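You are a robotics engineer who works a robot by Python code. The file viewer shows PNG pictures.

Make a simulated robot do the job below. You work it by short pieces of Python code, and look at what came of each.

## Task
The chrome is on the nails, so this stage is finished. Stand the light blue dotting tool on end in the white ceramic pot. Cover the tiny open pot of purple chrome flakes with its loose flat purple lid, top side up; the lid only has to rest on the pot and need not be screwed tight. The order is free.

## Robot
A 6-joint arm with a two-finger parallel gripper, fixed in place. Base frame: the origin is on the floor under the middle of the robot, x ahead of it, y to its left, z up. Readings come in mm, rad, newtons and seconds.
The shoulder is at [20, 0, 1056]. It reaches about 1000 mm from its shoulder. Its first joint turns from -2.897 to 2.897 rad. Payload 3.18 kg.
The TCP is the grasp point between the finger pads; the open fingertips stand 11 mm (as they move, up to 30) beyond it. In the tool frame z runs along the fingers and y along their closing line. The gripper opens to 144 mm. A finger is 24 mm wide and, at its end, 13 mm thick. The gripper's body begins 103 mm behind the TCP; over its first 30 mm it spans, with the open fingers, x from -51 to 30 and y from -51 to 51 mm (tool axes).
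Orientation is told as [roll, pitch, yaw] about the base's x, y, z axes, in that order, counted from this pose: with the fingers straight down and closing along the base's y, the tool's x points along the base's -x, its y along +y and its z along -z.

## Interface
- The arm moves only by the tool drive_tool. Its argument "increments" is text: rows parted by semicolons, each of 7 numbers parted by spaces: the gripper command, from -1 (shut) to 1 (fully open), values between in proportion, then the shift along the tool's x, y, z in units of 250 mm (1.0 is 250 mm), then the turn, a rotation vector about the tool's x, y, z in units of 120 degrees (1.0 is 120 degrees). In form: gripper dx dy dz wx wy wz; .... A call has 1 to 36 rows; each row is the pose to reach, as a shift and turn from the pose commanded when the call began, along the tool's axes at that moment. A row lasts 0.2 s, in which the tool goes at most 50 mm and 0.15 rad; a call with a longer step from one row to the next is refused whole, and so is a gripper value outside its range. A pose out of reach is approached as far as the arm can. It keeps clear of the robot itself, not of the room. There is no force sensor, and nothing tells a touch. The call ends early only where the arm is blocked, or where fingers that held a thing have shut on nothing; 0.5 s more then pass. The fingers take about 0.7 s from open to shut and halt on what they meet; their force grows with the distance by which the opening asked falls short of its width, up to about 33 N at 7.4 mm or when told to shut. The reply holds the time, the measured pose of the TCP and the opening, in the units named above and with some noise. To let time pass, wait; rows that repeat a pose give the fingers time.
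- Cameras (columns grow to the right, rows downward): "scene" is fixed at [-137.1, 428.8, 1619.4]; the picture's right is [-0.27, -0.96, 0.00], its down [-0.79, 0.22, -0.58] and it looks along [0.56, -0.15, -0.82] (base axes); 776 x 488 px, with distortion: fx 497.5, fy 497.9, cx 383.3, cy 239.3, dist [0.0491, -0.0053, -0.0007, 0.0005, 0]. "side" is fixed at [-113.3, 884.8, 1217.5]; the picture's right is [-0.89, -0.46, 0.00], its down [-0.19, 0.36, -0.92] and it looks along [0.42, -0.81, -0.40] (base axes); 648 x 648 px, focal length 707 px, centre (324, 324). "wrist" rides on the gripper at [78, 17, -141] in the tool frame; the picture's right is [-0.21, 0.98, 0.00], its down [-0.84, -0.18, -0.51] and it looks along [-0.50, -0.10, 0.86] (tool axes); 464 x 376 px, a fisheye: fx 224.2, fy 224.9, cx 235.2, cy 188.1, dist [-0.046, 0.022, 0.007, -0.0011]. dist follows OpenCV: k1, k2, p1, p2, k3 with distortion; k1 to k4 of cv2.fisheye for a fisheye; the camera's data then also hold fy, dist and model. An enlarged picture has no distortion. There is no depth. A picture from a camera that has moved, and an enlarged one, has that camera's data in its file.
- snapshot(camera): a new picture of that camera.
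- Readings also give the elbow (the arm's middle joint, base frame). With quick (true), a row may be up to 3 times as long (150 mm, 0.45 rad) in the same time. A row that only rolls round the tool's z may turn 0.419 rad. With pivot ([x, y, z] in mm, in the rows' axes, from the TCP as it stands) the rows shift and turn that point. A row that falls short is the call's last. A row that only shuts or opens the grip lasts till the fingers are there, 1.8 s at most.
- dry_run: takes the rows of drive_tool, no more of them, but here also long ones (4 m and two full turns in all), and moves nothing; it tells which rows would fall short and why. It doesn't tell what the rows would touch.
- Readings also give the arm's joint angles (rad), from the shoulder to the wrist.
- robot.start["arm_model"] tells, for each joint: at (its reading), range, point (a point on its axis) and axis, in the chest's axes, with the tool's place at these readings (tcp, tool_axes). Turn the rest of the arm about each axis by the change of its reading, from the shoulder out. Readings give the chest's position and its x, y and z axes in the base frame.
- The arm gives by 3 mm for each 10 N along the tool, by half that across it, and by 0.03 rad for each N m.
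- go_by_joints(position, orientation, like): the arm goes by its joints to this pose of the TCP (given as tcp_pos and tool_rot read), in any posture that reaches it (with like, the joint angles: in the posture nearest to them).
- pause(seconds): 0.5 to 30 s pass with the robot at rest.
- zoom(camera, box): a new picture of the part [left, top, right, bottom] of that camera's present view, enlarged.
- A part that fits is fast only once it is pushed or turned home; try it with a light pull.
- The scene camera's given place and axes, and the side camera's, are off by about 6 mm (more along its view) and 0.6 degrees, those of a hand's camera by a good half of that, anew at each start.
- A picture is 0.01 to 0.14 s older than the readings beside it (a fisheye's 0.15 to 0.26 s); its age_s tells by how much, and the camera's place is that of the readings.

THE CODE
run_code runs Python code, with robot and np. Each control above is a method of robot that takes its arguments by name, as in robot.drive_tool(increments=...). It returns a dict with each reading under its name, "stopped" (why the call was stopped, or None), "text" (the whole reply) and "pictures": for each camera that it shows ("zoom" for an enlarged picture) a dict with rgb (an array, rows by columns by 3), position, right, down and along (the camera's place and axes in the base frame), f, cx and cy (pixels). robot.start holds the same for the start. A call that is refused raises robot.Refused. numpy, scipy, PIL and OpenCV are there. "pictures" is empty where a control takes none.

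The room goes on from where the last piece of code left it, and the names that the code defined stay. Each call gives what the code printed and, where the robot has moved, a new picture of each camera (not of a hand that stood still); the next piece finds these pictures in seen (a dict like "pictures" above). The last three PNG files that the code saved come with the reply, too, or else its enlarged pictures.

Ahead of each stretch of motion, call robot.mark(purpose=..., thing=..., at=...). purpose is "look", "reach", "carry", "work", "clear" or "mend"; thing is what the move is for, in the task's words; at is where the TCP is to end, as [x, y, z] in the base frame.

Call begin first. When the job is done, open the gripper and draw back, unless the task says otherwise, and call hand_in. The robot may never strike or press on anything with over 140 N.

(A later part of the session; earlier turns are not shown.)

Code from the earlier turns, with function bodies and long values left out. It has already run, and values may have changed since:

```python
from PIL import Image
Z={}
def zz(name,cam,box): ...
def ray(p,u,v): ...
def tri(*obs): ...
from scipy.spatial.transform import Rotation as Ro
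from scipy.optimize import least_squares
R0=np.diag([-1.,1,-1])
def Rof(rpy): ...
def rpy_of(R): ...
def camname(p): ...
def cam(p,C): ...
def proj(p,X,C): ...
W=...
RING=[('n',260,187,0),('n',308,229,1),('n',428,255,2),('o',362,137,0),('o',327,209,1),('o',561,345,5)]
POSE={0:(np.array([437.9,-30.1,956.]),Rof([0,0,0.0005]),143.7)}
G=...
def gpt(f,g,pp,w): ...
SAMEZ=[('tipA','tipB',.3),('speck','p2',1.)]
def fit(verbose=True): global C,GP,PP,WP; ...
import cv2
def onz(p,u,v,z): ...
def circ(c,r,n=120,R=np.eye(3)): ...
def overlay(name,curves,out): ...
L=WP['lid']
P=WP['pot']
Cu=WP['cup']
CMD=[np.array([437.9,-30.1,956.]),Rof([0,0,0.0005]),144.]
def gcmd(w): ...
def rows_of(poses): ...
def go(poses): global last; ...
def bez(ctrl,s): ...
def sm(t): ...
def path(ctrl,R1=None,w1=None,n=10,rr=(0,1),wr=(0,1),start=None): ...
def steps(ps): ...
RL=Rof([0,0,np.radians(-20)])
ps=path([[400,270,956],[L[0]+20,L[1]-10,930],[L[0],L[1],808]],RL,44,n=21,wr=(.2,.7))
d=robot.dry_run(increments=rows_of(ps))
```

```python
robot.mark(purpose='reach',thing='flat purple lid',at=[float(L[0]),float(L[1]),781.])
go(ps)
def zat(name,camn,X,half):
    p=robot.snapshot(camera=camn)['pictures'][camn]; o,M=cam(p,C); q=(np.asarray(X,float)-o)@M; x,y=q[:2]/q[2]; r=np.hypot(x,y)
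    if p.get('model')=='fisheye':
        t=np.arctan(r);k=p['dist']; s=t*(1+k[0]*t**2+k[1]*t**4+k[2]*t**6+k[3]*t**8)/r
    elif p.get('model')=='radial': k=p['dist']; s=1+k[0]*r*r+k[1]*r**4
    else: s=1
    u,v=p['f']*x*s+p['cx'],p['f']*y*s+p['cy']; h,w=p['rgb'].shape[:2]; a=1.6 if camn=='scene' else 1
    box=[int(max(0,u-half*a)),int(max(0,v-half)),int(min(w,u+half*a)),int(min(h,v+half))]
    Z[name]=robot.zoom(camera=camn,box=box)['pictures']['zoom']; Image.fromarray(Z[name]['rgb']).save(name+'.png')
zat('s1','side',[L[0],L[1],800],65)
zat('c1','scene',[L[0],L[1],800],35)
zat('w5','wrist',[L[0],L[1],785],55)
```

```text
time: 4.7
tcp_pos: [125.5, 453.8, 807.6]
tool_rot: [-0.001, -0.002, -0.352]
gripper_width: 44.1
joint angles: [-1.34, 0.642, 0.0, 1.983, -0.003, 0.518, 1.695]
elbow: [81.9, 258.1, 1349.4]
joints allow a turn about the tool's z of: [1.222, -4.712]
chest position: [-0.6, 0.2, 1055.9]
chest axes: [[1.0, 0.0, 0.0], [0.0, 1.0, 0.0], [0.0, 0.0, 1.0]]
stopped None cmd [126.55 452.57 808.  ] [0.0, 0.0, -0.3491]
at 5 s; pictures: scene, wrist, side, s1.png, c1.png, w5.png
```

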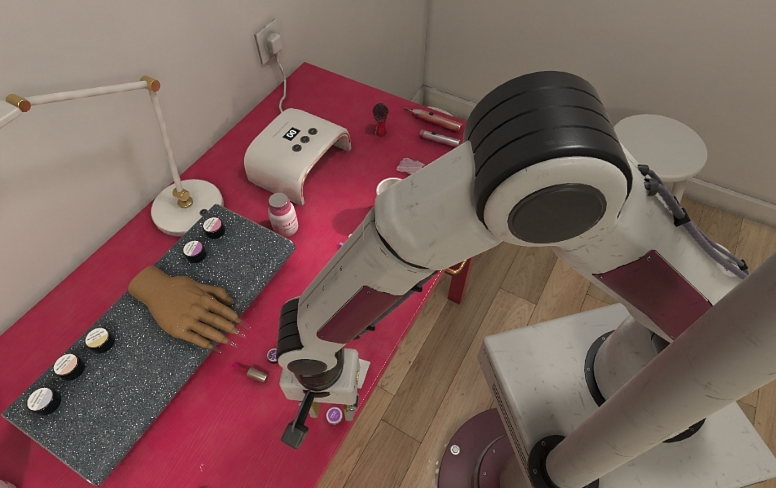

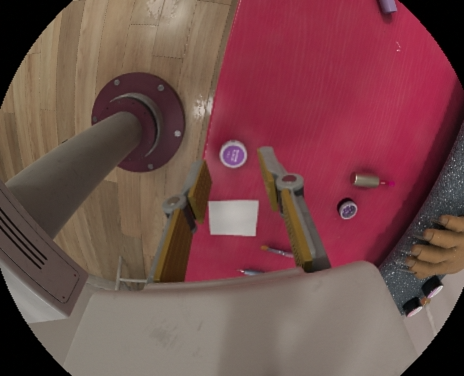

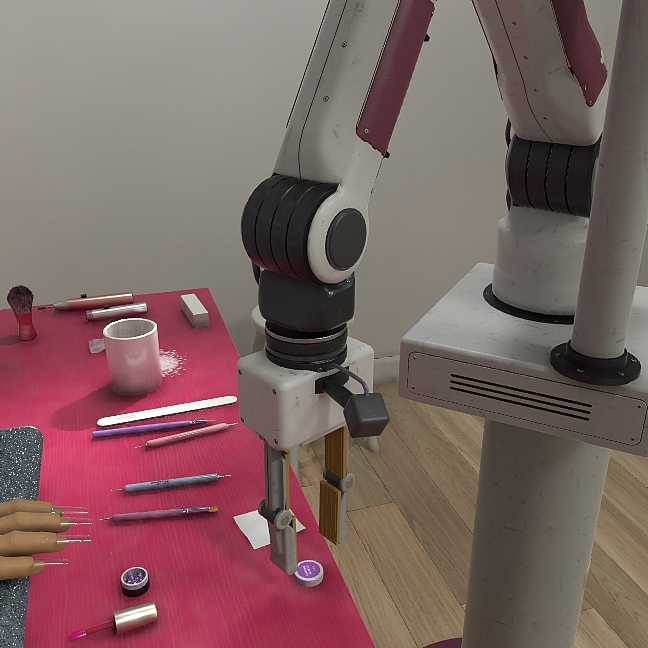

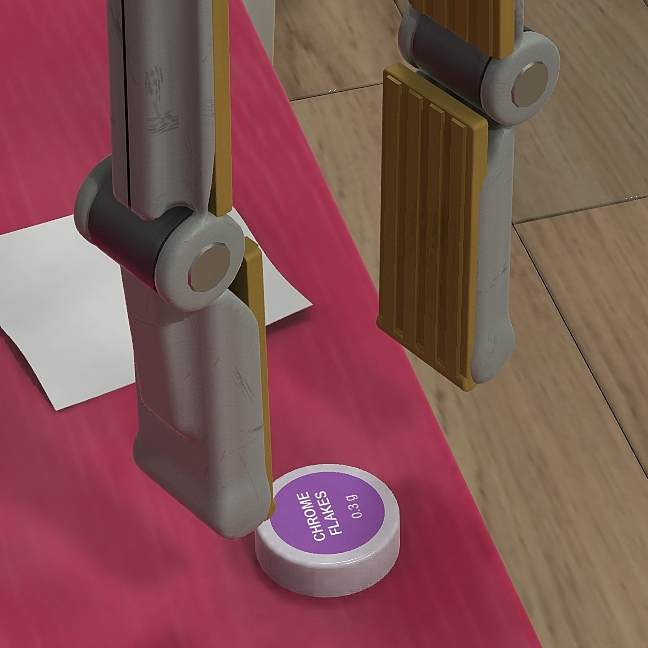

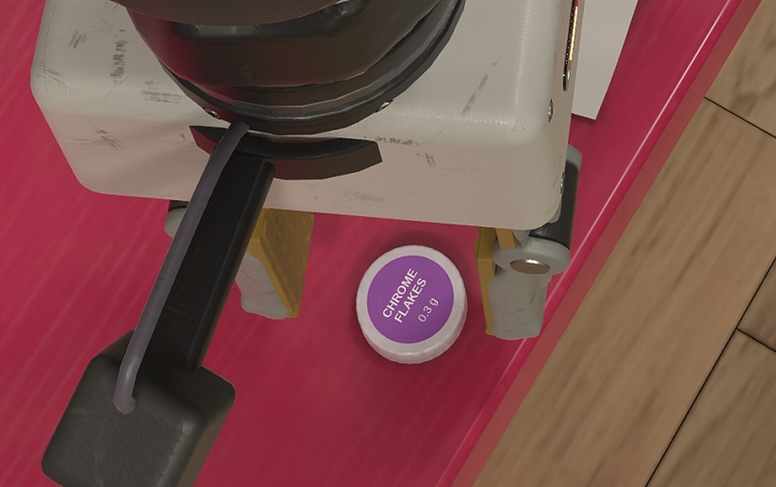

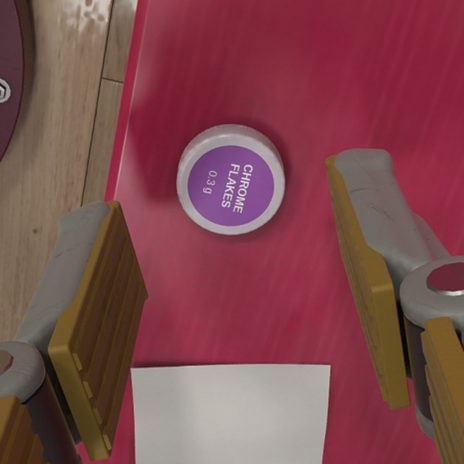

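```python
zat('w6','wrist',P,25)
zz('s2','side',[230,350,330,450])
zz('w7','wrist',[155,140,315,290])
print({k:v for k,v in Z['w5'].items() if k!='rgb'})
```

```text
s2 (648, 648, 3) {'position': array([-113.3,  884.8, 1217.5]), 'right': array([-0.89, -0.46,  0.  ]), 'down': array([-0.19,  0.36, -0.92]), 'along': array([ 0.42, -0.81, -0.4 ]), 'f': 4578.7, 'cx': 609.1, 'cy': -168.5, 'age_s': 0.083}
w7 (464, 464, 3) {'position': array([ 58.4, 495.2, 949.9]), 'right': array([ 0.53,  0.85, -0.  ]), 'down': array([ 0.73, -0.46,  0.51]), 'along': array([ 0.43, -0.27, -0.86]), 'f': 567.4, 'cx': 232.5, 'cy': 149.4, 'age_s': 0.249}
{'position': array([ 58.4, 495.2, 949.9]), 'right': array([ 0.53,  0.85, -0.  ]), 'down': array([ 0.73, -0.46,  0.51]), 'along': array([ 0.43, -0.27, -0.86]), 'f': 884.9, 'cx': 237.0, 'cy': 314.7, 'age_s': 0.249}
at 5 s; pictures: w6.png, s2.png, w7.png
```

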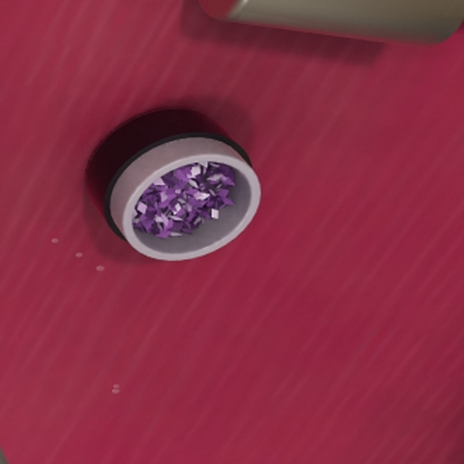

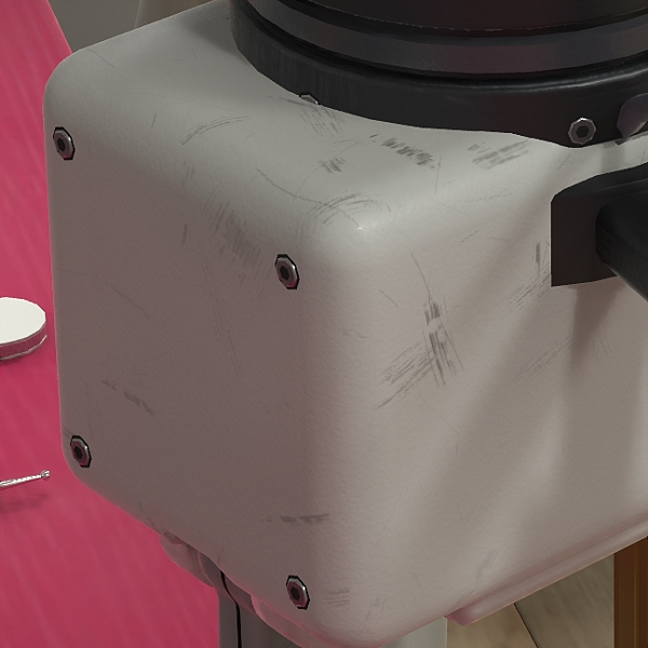

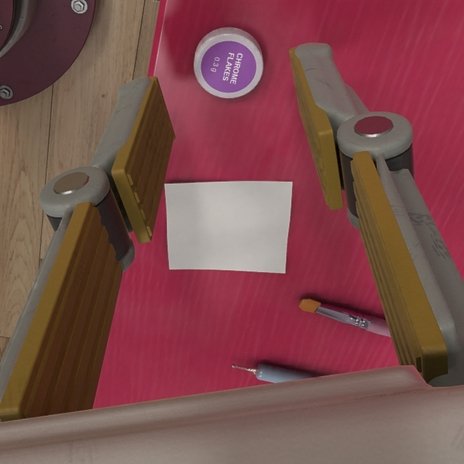

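```python
pw=robot.start['pictures']['wrist']; Rs=Rof(robot.start['tool_rot'])
WC_p=Rs.T@(pw['position']-np.array(robot.start['tcp_pos'])); WC_M=Rs.T@np.array([pw['right'],pw['down'],pw['along']]).T
R1=Rof(last['tool_rot']); print(WC_p,R1.T@(Z['w5']['position']-np.array(last['tcp_pos'])))
for n in ['w5','w6','w7']: print(Z[n]['position'])
U,_,Vt=np.linalg.svd(WC_M); WC_M=U@Vt; WC_p=np.array([78.,17,-141.5])
for n in ['w0','w1','w2','w3','w4']: Z[n]['pose']=0
for n in ['w5','w6','w7']: Z[n]['pose']=1
POSE[1]=(np.array([125.7,453.5,807.7]),Rof([-.001,-.0015,-.3515]),44.1)
CURPP={}
def tpose(k):
    p,R,w=POSE[k]; pp=CURPP.get(k,np.zeros(8)); return p+pp[:3],R@Ro.from_rotvec(pp[3:6]*1e-3).as_matrix()
def cam(p,C):
    if 'pose' in p:
        t,R=tpose(p['pose']); o=t+R@WC_p; M=R@WC_M; c=C[2]
    else:
        if '_M' not in p:
            M=np.array([p['right'],p['down'],p['along']],float).T; U,_,Vt=np.linalg.svd(M); p['_M']=U@Vt; p['_i']=camname(p)
        o=np.array(p['position']);M=p['_M'];c=C[p['_i']]
    return o+M@c[:3], M@Ro.from_rotvec(c[3:6]*1e-3).as_matrix()
def fit():
    global C,WP,GP,PP
    names=list(W); pk=list(POSE)
    x0=np.concatenate([C.ravel(),GP,[78.7,884,0.3]]+[np.r_[np.zeros(6),20,0] for k in pk]+[WP[n] if n in WP else tri(*[o[:3] for o in W[n]])[0] for n in names])
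    def un(x):
        n=29+8*len(pk)
        return x[:18].reshape(3,6),x[18:26],x[26:29],dict(zip(pk,x[29:n].reshape(-1,8))),dict(zip(names,x[n:].reshape(-1,3)))
    def res(x,lab=None):
        C,g,rg,PP,WP=un(x); r=[]; CURPP.update(PP)
        def add(l,v):
            r.append(np.atleast_1d(v))
            if lab is not None: lab.append((l,np.round(v,1)))
        for i in range(3): add(('cam',i),C[i]/(np.array([4,4,10,7,7,7])*(1 if i<2 else .55)))
        for n in names:
            for z,u,v,s in W[n]: add((n,z),(proj(Z[z],WP[n],C)-[u,v])/s)
        for z,u,v,k in RING:
            a=rg[2]+k*np.pi/4; add(('ring',z,k),(proj(Z[z],[20+rg[0]*np.cos(a),rg[0]*np.sin(a),rg[1]],C)-[u,v])/1.)
        for k,f,z,u,v,s in G:
            t,R=tpose(k); X=t+R@gpt(f,g,PP[k],POSE[k][2]+PP[k][7]); add((k,f,z),(proj(Z[z],X,C)-[u,v])/s)
        for k in pk: add(('pose',k),np.r_[PP[k][:3]/.6,PP[k][3:6]/2,PP[k][7]/.5])
        add('ext',(PP[0][6]-11)/.7)
        for a,b,s in SAMEZ: add((a,b),(WP[a][2]-WP[b][2])/s)
        return np.concatenate(r)
    S=least_squares(res,x0,loss='soft_l1',f_scale=2); lab=[];res(S.x,lab)
    C,GP,rg,PP,WP=un(S.x); sd=un(np.sqrt(np.diag(np.linalg.inv(S.jac.T@S.jac))))
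    print('cost',S.cost,'\nC',C,'\ng',GP,'ring',rg)
    for k in pk: print(k,PP[k],tpose(k)[0],rpy_of(tpose(k)[1])*1000)
    for n in names: print(n,WP[n],sd[4][n])
    print([l for l in lab if np.abs(l[1]).max()>1.8])
W['lid']+=[('w5',231,186.5,1),('c1',410.5,299,1)]
W['pot']+=[('w6',192,207,2)]
W['p3']+=[('w7',164.5,183,1)];W['p4']+=[('w7',292.5,181.5,1)];W['p1']+=[('w7',285.5,273,1)];W['p2']+=[('w7',169,269,1)]
W['tipB']+=[('w7',233.5,366,1),('s2',46,474,1)]
W['d1']=[('g',516,105.5,1.5),('w6',100,268,1)];W['d2']=[('g',542,141.5,1.5),('w6',79,255,1)];W['d3']=[('g',572.5,180.5,1.5),('w6',54.5,240.5,1)]
W['d4']=[('d',70,39,2),('w6',116,389,1)]
SAMEZ=[('tipA','tipB',.2),('speck','d1',.4),('d2','d1',.2),('d3','d1',.2),('d4','d1',.2)]
G+=[(1,'s--','s2',63,143,1.5),(1,'s+-','s2',286,272,1.5),(1,'s-+','s2',79,452,1.5),(1,'s++','s2',296,592,1.5),
(1,'h+','s1',210,268,1.5),(1,'h-','s1',531,85,1.5),(1,'h-','c1',530,267,1.5),(1,'h+','w7',374,125,1.5),(1,'h-','w7',71,182,1.5),
(1,'c--','s1',377,325,3),(1,'c+-','s1',468,392,3),(1,'c++','s1',275,515,4),(1,'c++','c1',298,318,3),(1,'c+-','c1',486,335,3),
(1,'c+-','w5',119,201,3),(1,'c--','w5',148,295,3),(1,'c++','w5',325,158,3)]
fit()
```

```text
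[  79.08   17.08 -142.5 ] [  76.97   15.58 -142.47]
[ 58.4 495.2 949.9]
[ 58.4 495.2 949.9]
[ 58.4 495.2 949.9]
cost 788.6096428943238 
C [[ -3.31   4.48  12.85  -0.42 -10.92  -3.22]
 [  1.36   5.7   -1.73   4.67  -2.05  -0.63]
 [ -0.52  -0.29  -4.18  -3.36   6.64   0.78]] 
g [  20.92   49.65 -157.42 -115.4    12.92   14.39   60.6    12.  ] ring [ 78.78 882.19   0.3 ]
0 [-0.18  0.03 -0.61 -0.83  0.9   0.84 10.8   0.5 ] [437.72 -30.07 955.39] [ 0.83  0.9  -0.34]
1 [ 0.52  0.05  0.9   0.62 -2.64 -2.09 30.45  0.27] [126.22 453.55 808.6 ] [  -1.63   -4.14 -349.41]
lid [127.02 452.78 754.86] [0.55 0.58 1.13]
pot [257.09 536.   759.94] [0.69 0.67 1.19]
cup [513.21 242.99 832.16] [1.04 0.89 1.27]
tipA [370.48 443.9  752.31] [0.73 0.7  1.13]
tipB [274.61 362.66 752.44] [0.57 0.59 1.12]
speck [349.28 450.22 747.31] [0.7  0.66 1.16]
p1 [232.31 418.55 750.48] [0.71 0.71 1.19]
p2 [202.7  371.14 748.09] [0.67 0.73 1.18]
p3 [160.41 398.66 748.98] [0.76 0.83 1.42]
p4 [189.93 446.29 747.95] [0.79 0.74 1.37]
b1 [546.93  30.34 770.72] [1.93 1.8  1.95]
b2 [560.91  49.68 771.83] [1.31 1.06 1.54]
b3 [632.98  -8.99 772.22] [1.67 1.33 1.73]
b4 [618.97 -28.51 771.58] [1.62 1.31 1.73]
pl1 [-23.71 182.84 888.95] [0.48 0.9  1.29]
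pl2 [-51.55 208.65 889.29] [0.48 0.88 1.3 ]
corner [143.39 199.37 880.81] [2.12 3.38 3.09]
d1 [275.05 520.09 747.28] [0.68 0.67 1.17]
d2 [269.83 517.78 747.29] [0.68 0.66 1.19]
d3 [264.11 515.05 747.27] [0.67 0.66 1.19]
d4 [307.14 513.23 747.28] [0.74 0.69 1.18]
[(('tipB', 'l'), array([ 2.2, -2.4])), (('tipB', 's2'), array([-43.4, 335.3]))]
at 5 s; pictures: none, as the robot has not moved
```

```python
W['tipB']=W['tipB'][:-1]
fit()
L=WP['lid'];P=WP['pot'];Cu=WP['cup']
overlay('e',[circ(L,10.45),circ(L-[0,0,7.3],13.1)],'o1.png')
overlay('d',[circ(P,11.4),circ(P-[0,0,5],12.4),circ(P-[0,0,12.5],12.4)],'o2.png')
```

```text
cost 32.11235514259803 
C [[ -4.     4.29  13.03  -0.75 -10.13  -3.73]
 [  1.01   5.71  -1.69   4.75  -1.56  -1.71]
 [ -0.43  -0.24  -4.02  -3.14   6.1    0.65]] 
g [  20.91   49.78 -157.42 -115.4    12.9    14.37   60.56   12.  ] ring [ 78.77 882.51   0.3 ]
0 [-0.09 -0.02 -0.62 -0.29  1.09  0.98 10.8   0.47] [437.81 -30.12 955.38] [ 0.29  1.09 -0.48]
1 [ 0.42 -0.02  0.91  0.67 -2.2  -2.26 30.41  0.27] [126.12 453.48 808.61] [  -1.67   -3.69 -349.24]
lid [126.89 452.66 754.89] [0.54 0.57 1.13]
pot [256.96 535.86 759.76] [0.68 0.67 1.19]
cup [513.19 242.87 831.87] [1.03 0.88 1.26]
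tipA [370.68 443.6  751.51] [0.72 0.67 1.1 ]
tipB [275.   362.63 751.56] [0.55 0.57 1.08]
speck [349.15 450.07 747.09] [0.69 0.66 1.15]
p1 [232.36 418.27 750.13] [0.7  0.71 1.19]
p2 [202.75 370.84 747.78] [0.66 0.72 1.17]
p3 [160.24 398.58 749.03] [0.75 0.83 1.43]
p4 [189.77 446.18 747.93] [0.78 0.74 1.37]
b1 [546.86  30.18 770.57] [1.94 1.8  1.96]
b2 [560.95  49.42 771.56] [1.31 1.06 1.54]
b3 [633.04  -9.26 771.93] [1.67 1.32 1.73]
b4 [619.03 -28.79 771.32] [1.62 1.31 1.73]
pl1 [-23.74 182.95 889.34] [0.48 0.9  1.28]
pl2 [-51.57 208.75 889.7 ] [0.48 0.88 1.29]
corner [143.33 199.42 881.  ] [2.12 3.39 3.09]
d1 [274.94 519.95 747.05] [0.67 0.66 1.17]
d2 [269.73 517.64 747.05] [0.67 0.66 1.18]
d3 [264.01 514.91 747.04] [0.66 0.66 1.18]
d4 [306.99 513.08 747.05] [0.73 0.68 1.18]
[]
at 5 s; pictures: o1.png, o2.png
```

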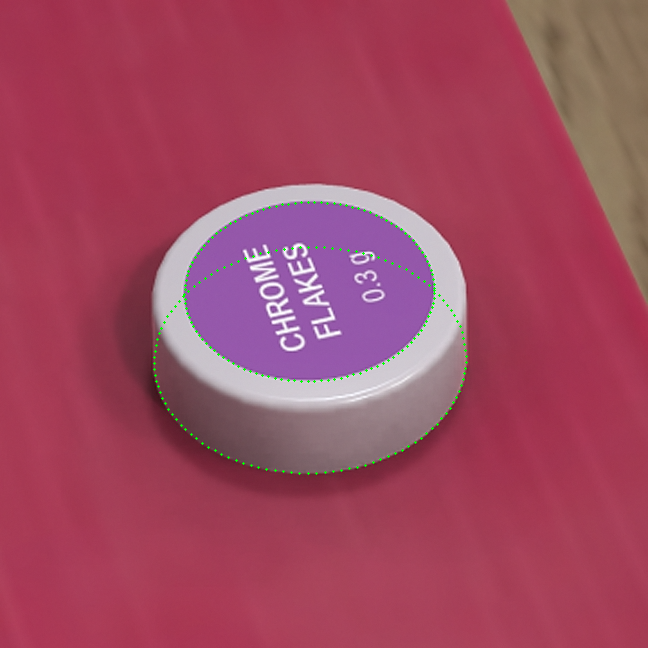

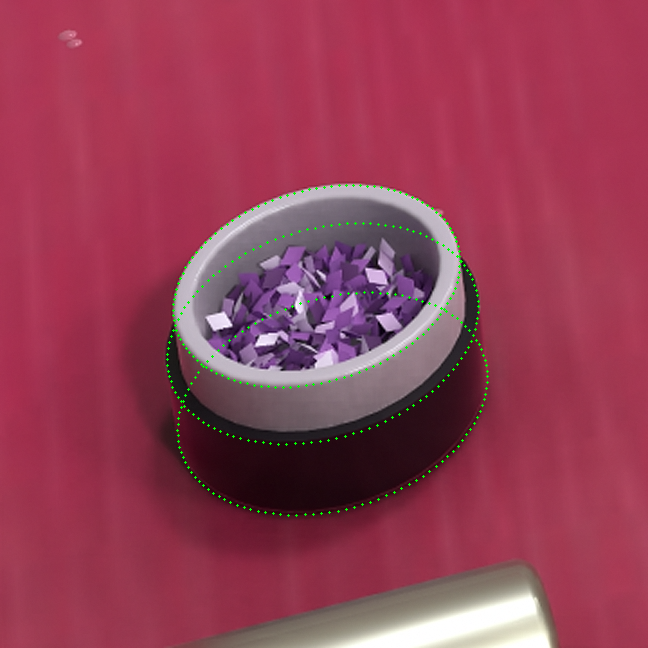

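```python
tgt=CMD[0]+[0.6,-0.7,-29.0]
go(path([tgt],n=5))
zat('s3','side',[L[0],L[1],780],55)
zat('c3','scene',[L[0],L[1],770],25)
zat('w8','wrist',[L[0],L[1],765],55)
```

```text
time: 6.0
tcp_pos: [127.5, 452.8, 779.3]
tool_rot: [-0.001, -0.002, -0.352]
gripper_width: 44.1
joint angles: [-1.339, 0.703, 0.0, 1.986, -0.003, 0.452, 1.693]
elbow: [84.1, 276.4, 1331.8]
joints allow a turn about the tool's z of: [1.222, -4.712]
chest position: [-0.6, 0.2, 1055.9]
chest axes: [[1.0, 0.0, 0.0], [0.0, 1.0, 0.0], [0.0, 0.0, 1.0]]
stopped None cmd [127.15 451.87 779.  ] [0.0, 0.0, -0.3491]
at 6 s; pictures: scene, wrist, side, s3.png, c3.png, w8.png
```

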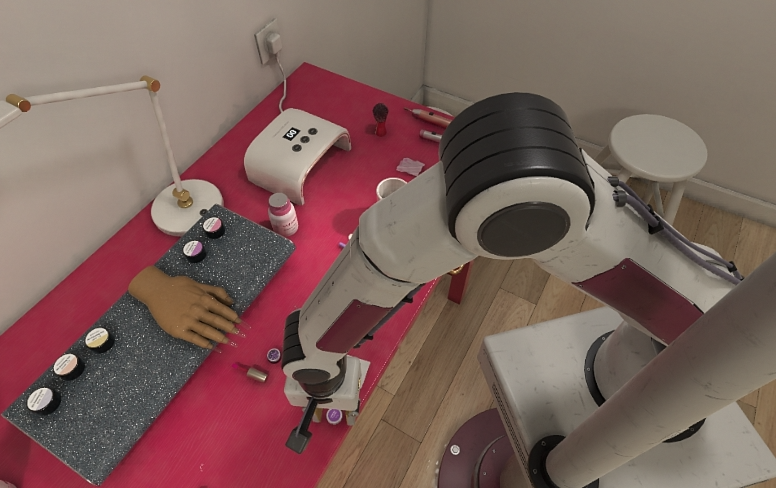

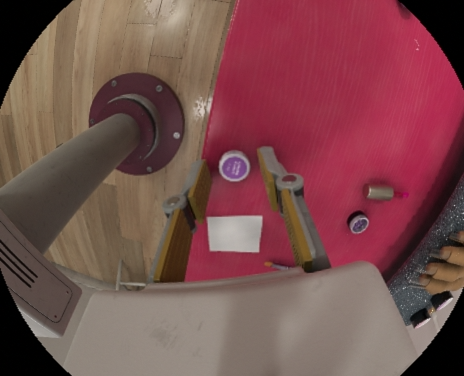

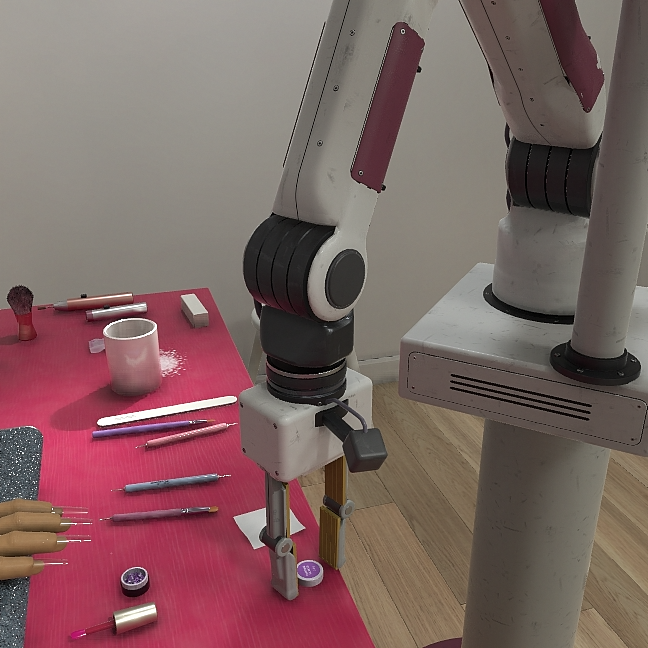

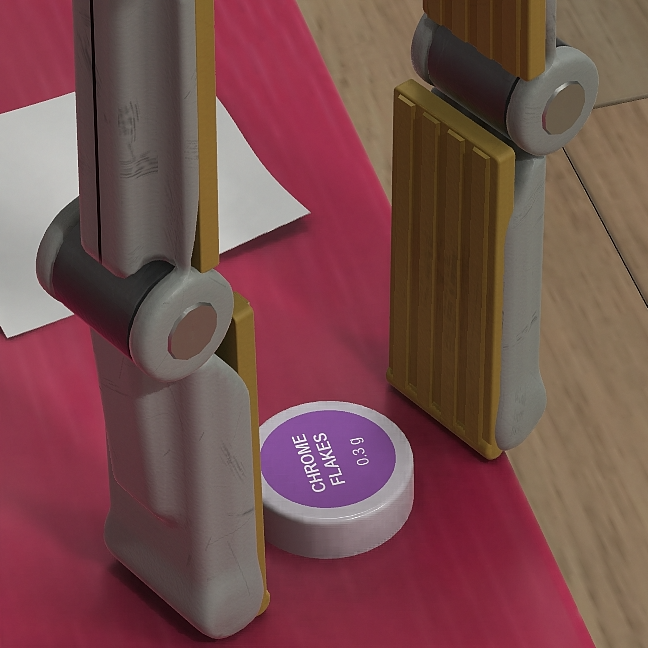

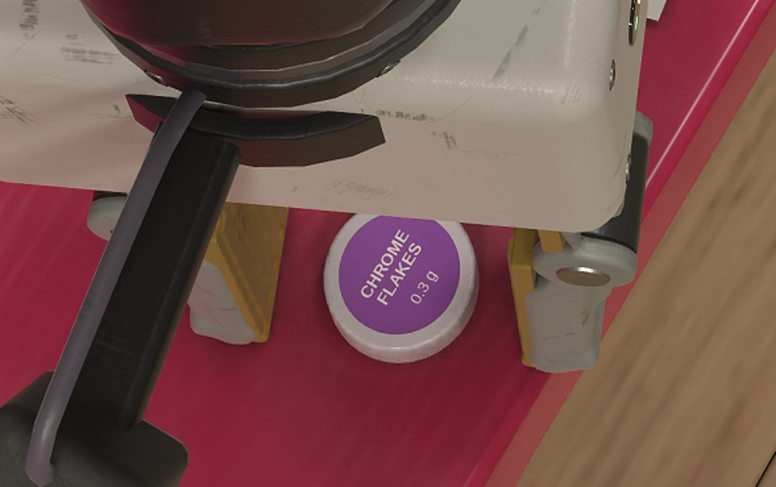

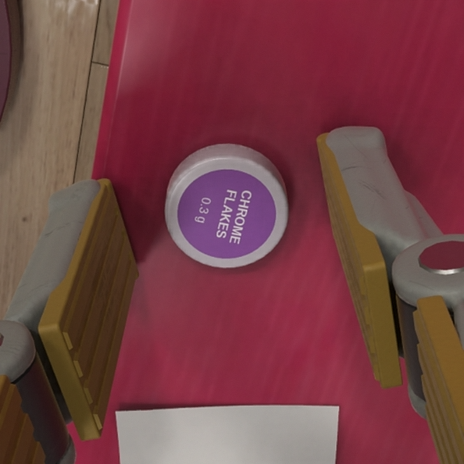

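```python
POSE[2]=(np.array([127.0,452.8,779.1]),Rof([-.001,-.002,-.3515]),44.1); Z['w8']['pose']=2
W['lid']+=[('w8',226.5,214,1)]
G+=[(2,'h+','s3',194,332,1.5),(2,'h-','s3',565,107,1.5),(2,'h-','c3',582,277,2),(2,'c--','s3',387,379,3),(2,'c+-','s3',492,461,3),(2,'c+-','w8',108,179,3),(2,'c--','w8',138,273,3),(2,'c++','w8',316,136,3)]
go([(CMD[0],CMD[1],32),(CMD[0],CMD[1],21.5)])
zat('s4','side',[L[0],L[1],780],55)
zat('c4','scene',[L[0],L[1],770],25)
zat('w9','wrist',[L[0],L[1],765],55)
```

```text
time: 7.2
tcp_pos: [127.5, 452.8, 779.3]
tool_rot: [-0.001, -0.002, -0.352]
gripper_width: 27.1
joint angles: [-1.339, 0.702, 0.0, 1.988, -0.003, 0.452, 1.691]
elbow: [84.1, 276.4, 1331.8]
joints allow a turn about the tool's z of: [1.222, -4.712]
chest position: [-0.6, 0.2, 1055.9]
chest axes: [[1.0, 0.0, 0.0], [0.0, 1.0, 0.0], [0.0, 0.0, 1.0]]
stopped None cmd [127.15 451.87 779.  ] [0.0, 0.0, -0.3491]
at 7 s; pictures: scene, wrist, side, s4.png, c4.png, w9.png
```

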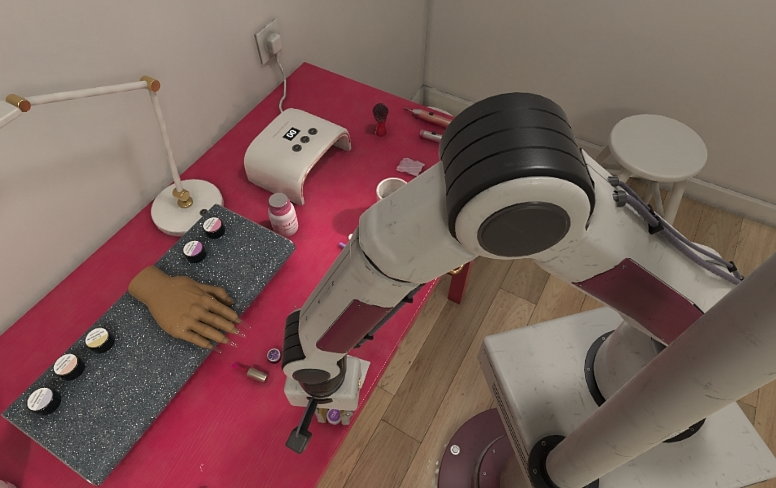

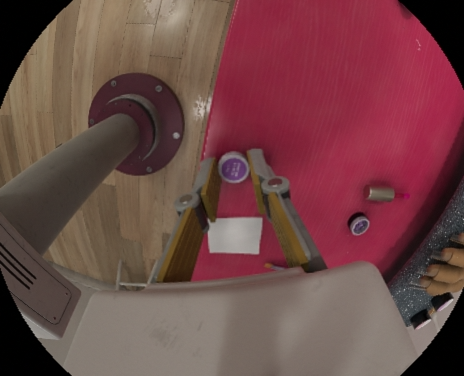

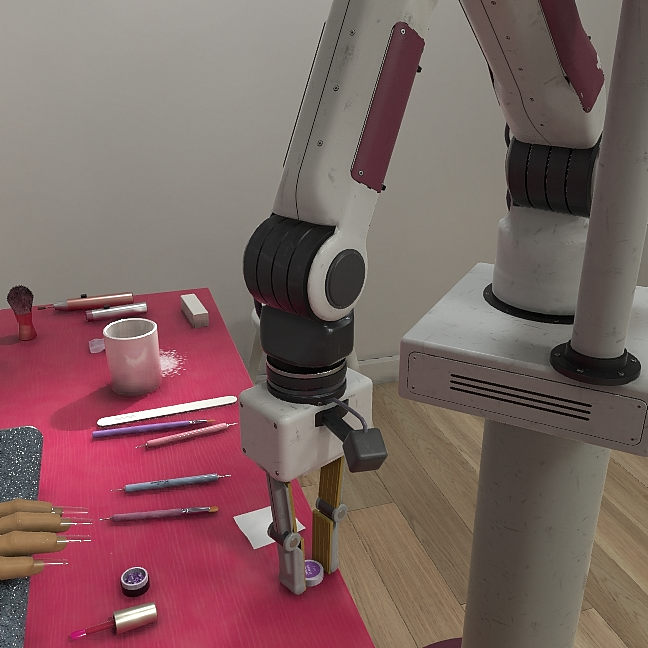

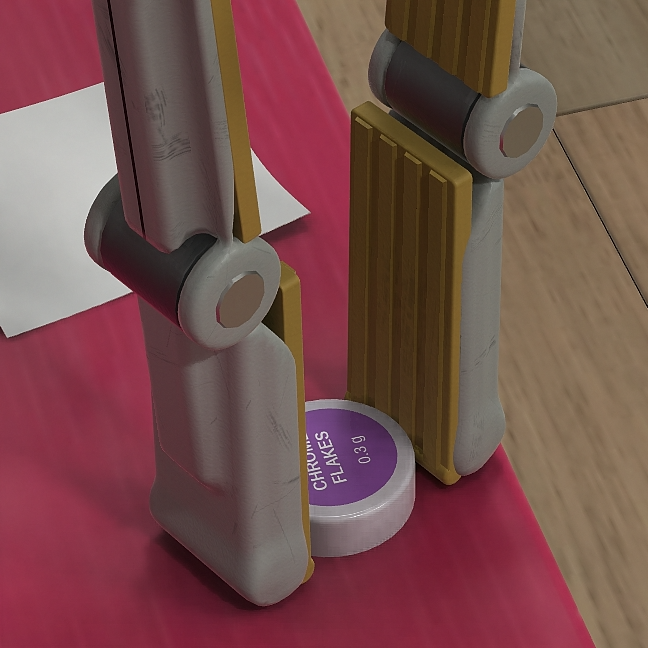

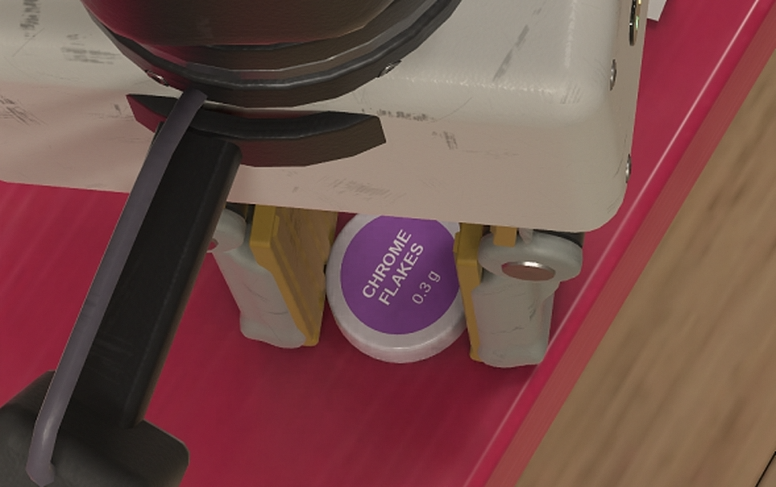

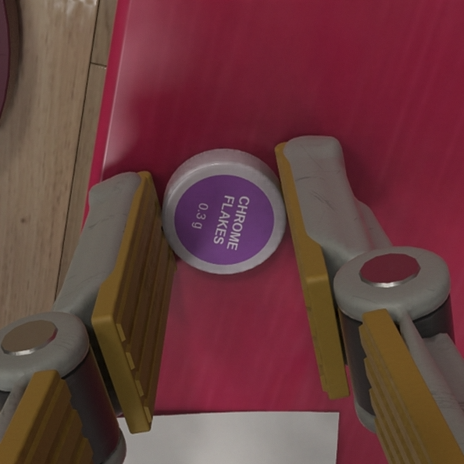

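```python
fit()
L=WP['lid'];P=WP['pot'];Cu=WP['cup']
for nm,(u,v,z) in {'cap1':(194,311,757),'cap2':(236,328,757),'cap3':(226,349,757),'cap4':(184,333,757),'brush':(152,305,755),'nail1':(193,215,775),'nail2':(182,234,775),'nail3':(164,258,775)}.items():
    X=onz(Z['a'],u,v,z); print(nm,X,RL.T@(X-P))
```

```text
cost 38.84921722732395 
C [[ -3.33   4.26  12.78  -0.74 -11.06  -3.09]
 [  1.02   5.63  -1.91   4.38  -1.74  -0.87]
 [ -0.57  -0.37  -4.07  -3.65   6.77   0.95]] 
g [  20.92   49.63 -157.42 -115.38   13.05   14.3    60.54   12.  ] ring [ 78.8  882.04   0.3 ]
0 [-0.05  0.01 -0.8  -0.52  0.96  1.14 10.8   0.52] [437.85 -30.09 955.2 ] [ 0.52  0.96 -0.64]
1 [ 0.6   0.26  0.79  0.3  -1.95 -2.28 30.34  0.36] [126.3  453.76 808.49] [  -1.31   -3.44 -349.22]
2 [-0.15 -0.3   0.18  1.43 -0.63  0.04 30.57  0.15] [126.85 452.5  779.28] [  -2.42   -2.63 -351.54]
lid [126.97 453.04 754.78] [0.45 0.46 1.03]
pot [257.11 536.22 759.83] [0.58 0.56 1.09]
cup [513.32 243.06 831.87] [1.   0.84 1.24]
tipA [370.88 443.91 751.49] [0.64 0.59 1.03]
tipB [275.13 362.95 751.52] [0.48 0.49 1.01]
speck [349.3  450.41 747.15] [0.61 0.57 1.08]
p1 [232.5  418.61 750.08] [0.64 0.63 1.12]
p2 [202.89 371.17 747.68] [0.6  0.65 1.1 ]
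p3 [160.39 398.91 748.91] [0.7  0.77 1.36]
p4 [189.91 446.53 747.87] [0.72 0.66 1.3 ]
b1 [546.94  30.43 770.44] [1.93 1.79 1.95]
b2 [561.1   49.62 771.42] [1.29 1.03 1.54]
b3 [633.17  -9.07 771.8 ] [1.65 1.29 1.73]
b4 [619.16 -28.6  771.16] [1.6  1.29 1.73]
pl1 [-23.73 182.97 888.9 ] [0.46 0.88 1.22]
pl2 [-51.57 208.78 889.25] [0.46 0.85 1.22]
corner [143.41 199.48 880.69] [2.12 3.38 3.07]
d1 [275.08 520.32 747.11] [0.57 0.56 1.09]
d2 [269.87 518.01 747.12] [0.58 0.56 1.1 ]
d3 [264.15 515.27 747.1 ] [0.57 0.55 1.1 ]
d4 [307.15 513.43 747.12] [0.64 0.58 1.09]
[]
cap1 [245.39 578.44 757.  ] [25.45 35.67  2.83]
cap2 [224.8  550.73 757.  ] [35.32  2.59  2.83]
cap3 [211.32 559.57 757.  ] [51.01  6.29  2.83]
cap4 [230.84 587.15 757.  ] [42.1  38.88  2.83]
brush [258.82 607.8  755.  ] [22.87 67.85  4.83]
nail1 [311.98 567.87 775.  ] [-40.74  48.51 -15.17]
nail2 [298.8  577.36 775.  ] [-25.1   52.92 -15.17]
nail3 [283.28 591.98 775.  ] [ -5.53  61.35 -15.17]
at 7 s; pictures: none, as the robot has not moved
```

```python
g0=CMD[0].copy(); dxy=P-L-[0,-0.2,0]
tgt=np.array([g0[0]+dxy[0],g0[1]+dxy[1],g0[2]+12.4+4.5])
robot.mark(purpose='carry',thing='flat purple lid onto the tiny pot of chrome flakes',at=[float(tgt[0]),float(tgt[1]),float(g0[2]+7.5)])
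ps=path([g0+[0,0,55],tgt+[0,0,50],tgt],n=12); steps(ps); go(ps)
zat('s5','side',P+[0,0,6],30)
zat('c5','scene',P+[0,0,6],15)
zat('w10','wrist',P+[0,0,6],35)
```

```text
max step 23.548571942668893 0.0
time: 10.0
tcp_pos: [257.5, 536.6, 795.1]
tool_rot: [-0.001, -0.002, -0.352]
gripper_width: 27.1
joint angles: [-1.154, 0.873, 0.0, 1.508, -0.002, 0.761, 1.506]
elbow: [151.5, 298.7, 1278.8]
joints allow a turn about the tool's z of: [1.396, -4.363]
chest position: [-0.6, 0.2, 1055.9]
chest axes: [[1.0, 0.0, 0.0], [0.0, 1.0, 0.0], [0.0, 0.0, 1.0]]
stopped None cmd [257.29 535.25 795.9 ] [0.0, 0.0, -0.3491]
at 10 s; pictures: scene, wrist, side, s5.png, c5.png, w10.png
```

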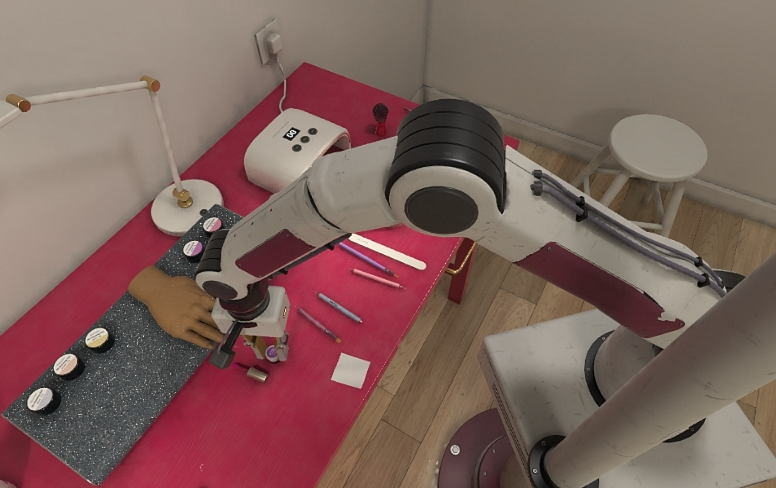

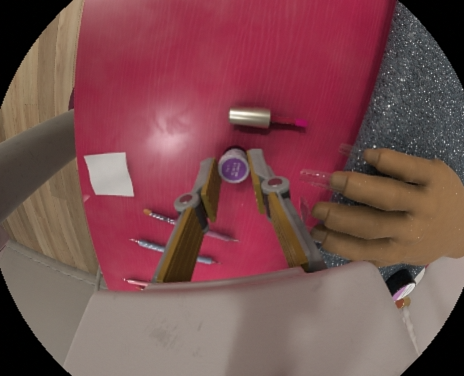

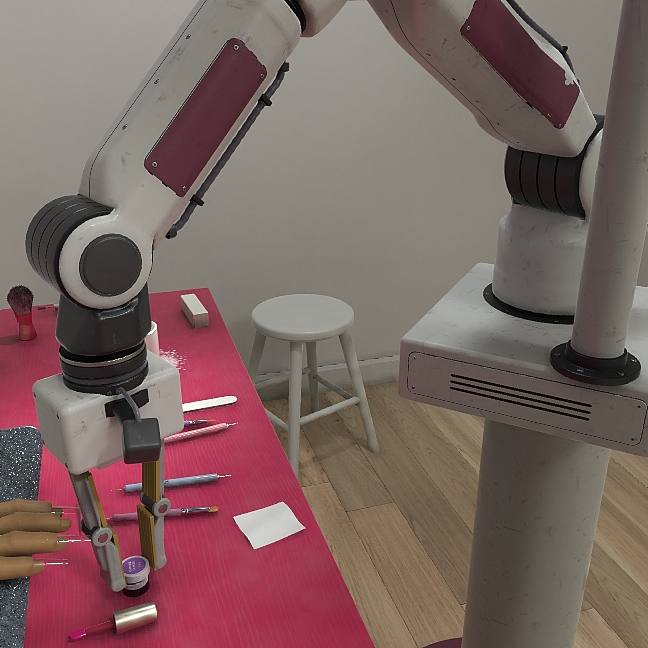

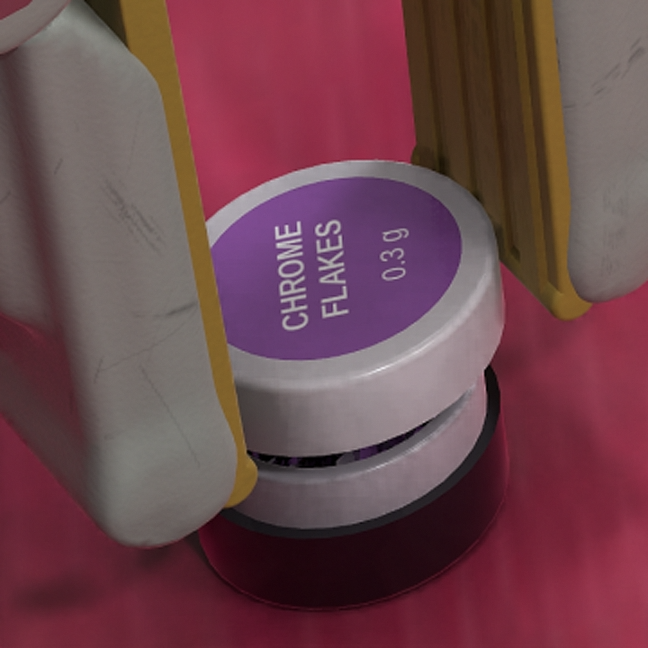

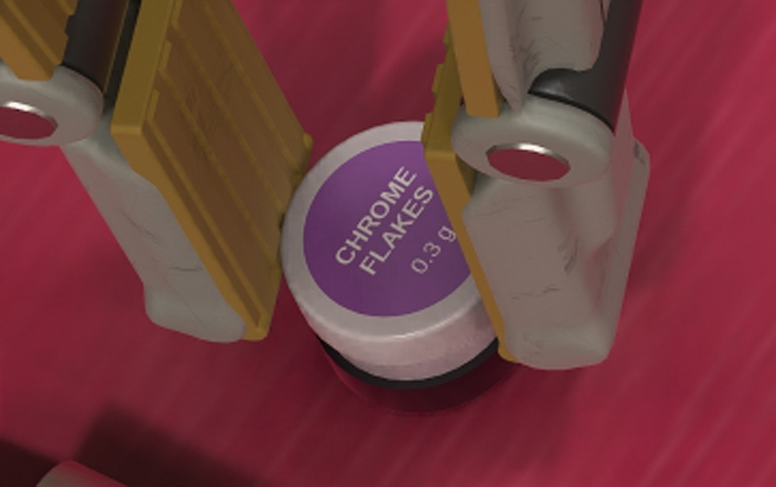

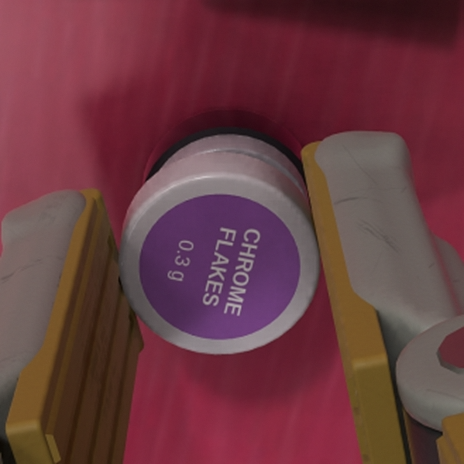

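```python
from scipy.ndimage import map_coordinates, gaussian_filter
def edges(name,c,r,chan,win=8,thr=2.):
    p=Z[name]; im=gaussian_filter(chan(p['rgb'].astype(float)),1.)
    q=proj(p,circ(c,r,120),C); t=np.gradient(q,axis=0); n=np.stack([t[:,1],-t[:,0]],1); n/=np.linalg.norm(n,axis=1)[:,None]
    n*=np.sign(((q-proj(p,c,C))*n).sum(1))[:,None]; s=np.arange(-win,win+.01,.25); out=[]
    for a,b in zip(q,n):
        xy=a+s[:,None]*b; g=np.gradient(map_coordinates(im,[xy[:,1]-.5,xy[:,0]-.5],order=3),s); i=g.argmax()
        if g[i]>thr and 0<i<len(s)-1: out.append(xy[i])
    return np.array(out)
def fitcirc(names,c,r,chan,win=8,fixz=False):
    x=np.r_[c,r]
    for it in range(3):
        E={n:edges(n,x[:3],x[3],chan,win if it==0 else 3) for n in names}
        def f(x): return np.concatenate([[np.linalg.norm(onz(Z[n],u,v,x[2])-x[:3])-x[3] for u,v in E[n]] for n in names]+[[100*(x[2]-c[2])*fixz]])
        S=least_squares(f,x,loss='cauchy',f_scale=.06); x=S.x
    print(names,x,[len(e) for e in E.values()],np.median(np.abs(S.fun)).round(3)); return x
gr=lambda im:im[...,1]
pot=fitcirc(['d','g'],P,11.4,gr)
l0=fitcirc(['e','h'],L,10.45,gr)
l1=fitcirc(['s5','c5'],tri(('s5',334,268),('c5',391,229))[0]*0+P+[0,0,11],10.45,gr,12)
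overlay('s5',[circ(l1[:3],l1[3]),circ(l1[:3]-[0,0,7.3],13.1),circ(pot[:3]-[0,0,4.6],12.4)],'o1.png')
overlay('c5',[circ(l1[:3],l1[3]),circ(pot[:3]-[0,0,4.6],12.4)],'o2.png')
```

```text
['d', 'g'] [257.31 536.57 760.51  11.37] [31, 37] 0.036
['e', 'h'] [127.02 453.   754.88  10.47] [120, 120] 0.051
['s5', 'c5'] [256.98 535.72 771.47  10.48] [108, 91] 0.029
at 10 s; pictures: o1.png, o2.png
```

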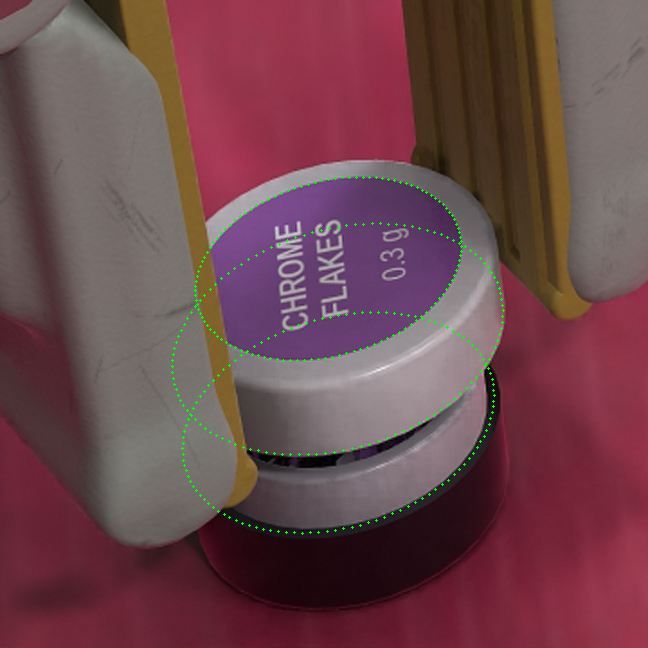

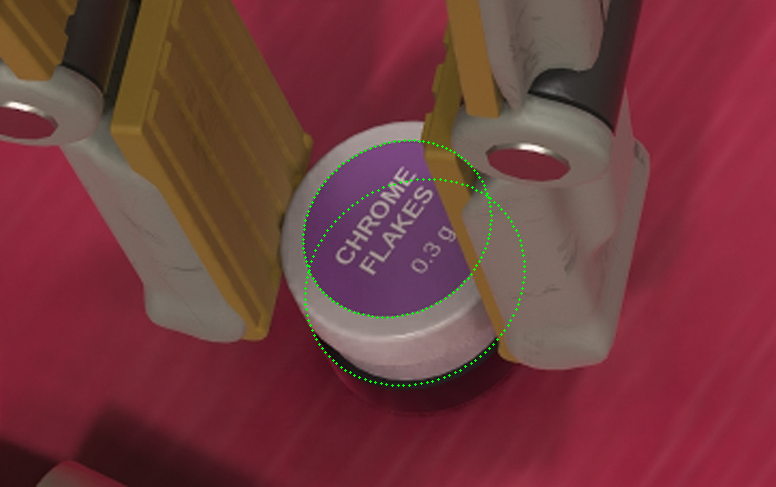

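```python
pin=fitcirc(['d','g'],P,9.8,gr,6)
ng=lambda im:-im[...,1]
pout=fitcirc(['d','g'],P,11.4,ng,5)
pfoot=fitcirc(['d','g','s5','c5'],P-[0,0,4.8],11.4,ng,5)
overlay('d',[circ(pin[:3],pin[3]),circ(pout[:3],pout[3]),circ(pfoot[:3],pfoot[3])],'o1.png')
overlay('g',[circ(pin[:3],pin[3]),circ(pout[:3],pout[3]),circ(pfoot[:3],pfoot[3])],'o2.png')
```

```text
['d', 'g'] [257.09 536.26 760.03   9.79] [117, 120] 0.027
['d', 'g'] [257.09 536.25 760.01  11.34] [119, 118] 0.028
['d', 'g', 's5', 'c5'] [257.12 536.26 755.24  11.41] [66, 68, 57, 48] 0.024
at 10 s; pictures: o1.png, o2.png
```

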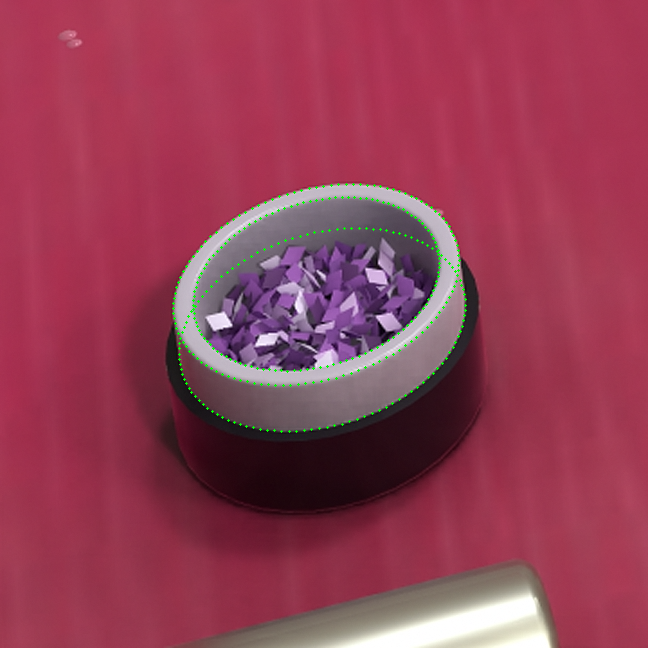

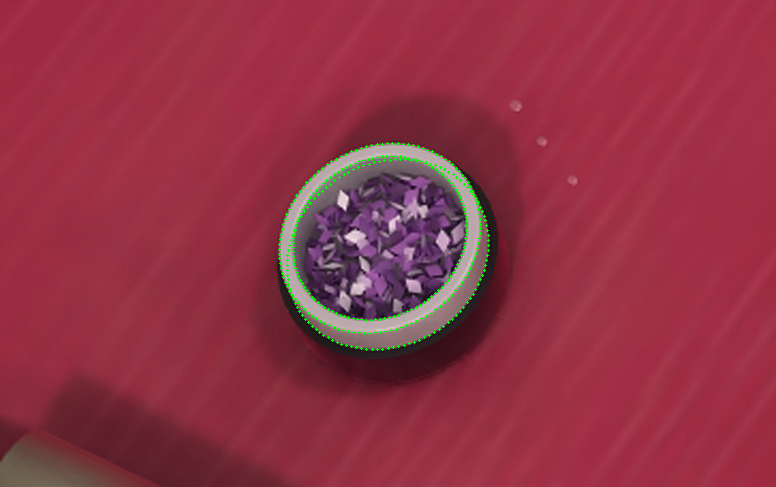

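```python
p0=CMD[0].copy(); ds=np.array([0.12,0.52,0])
go([(p0+ds*a+[0,0,-z],CMD[1],CMD[2]) for a,z in [(.8,.8),(1,2.2),(1,3.8),(1,5.5),(1,7.2),(1,8.3)]])
zat('s6','side',P+[0,0,6],30)
zat('c6','scene',P+[0,0,6],15)
zat('w11','wrist',P+[0,0,6],35)
l2=fitcirc(['s6','c6'],[257.1,536.25,763.2],10.47,gr,12)
```

```text
time: 11.4
tcp_pos: [257.9, 535.6, 790.2]
tool_rot: [-0.001, -0.002, -0.352]
gripper_width: 27.1
joint angles: [-1.155, 0.885, 0.0, 1.506, -0.002, 0.75, 1.506]
elbow: [152.7, 300.8, 1276.3]
joints allow a turn about the tool's z of: [1.396, -4.363]
chest position: [-0.6, 0.1, 1055.9]
chest axes: [[1.0, 0.0, 0.0], [0.0, 1.0, 0.0001], [0.0, -0.0001, 1.0]]
stopped None cmd [257.41 535.77 787.6 ] [0.0, 0.0, -0.3491]
['s6', 'c6'] [257.04 536.45 764.98  10.46] [108, 94] 0.004
at 12 s; pictures: scene, wrist, side, s6.png, c6.png, w11.png
```

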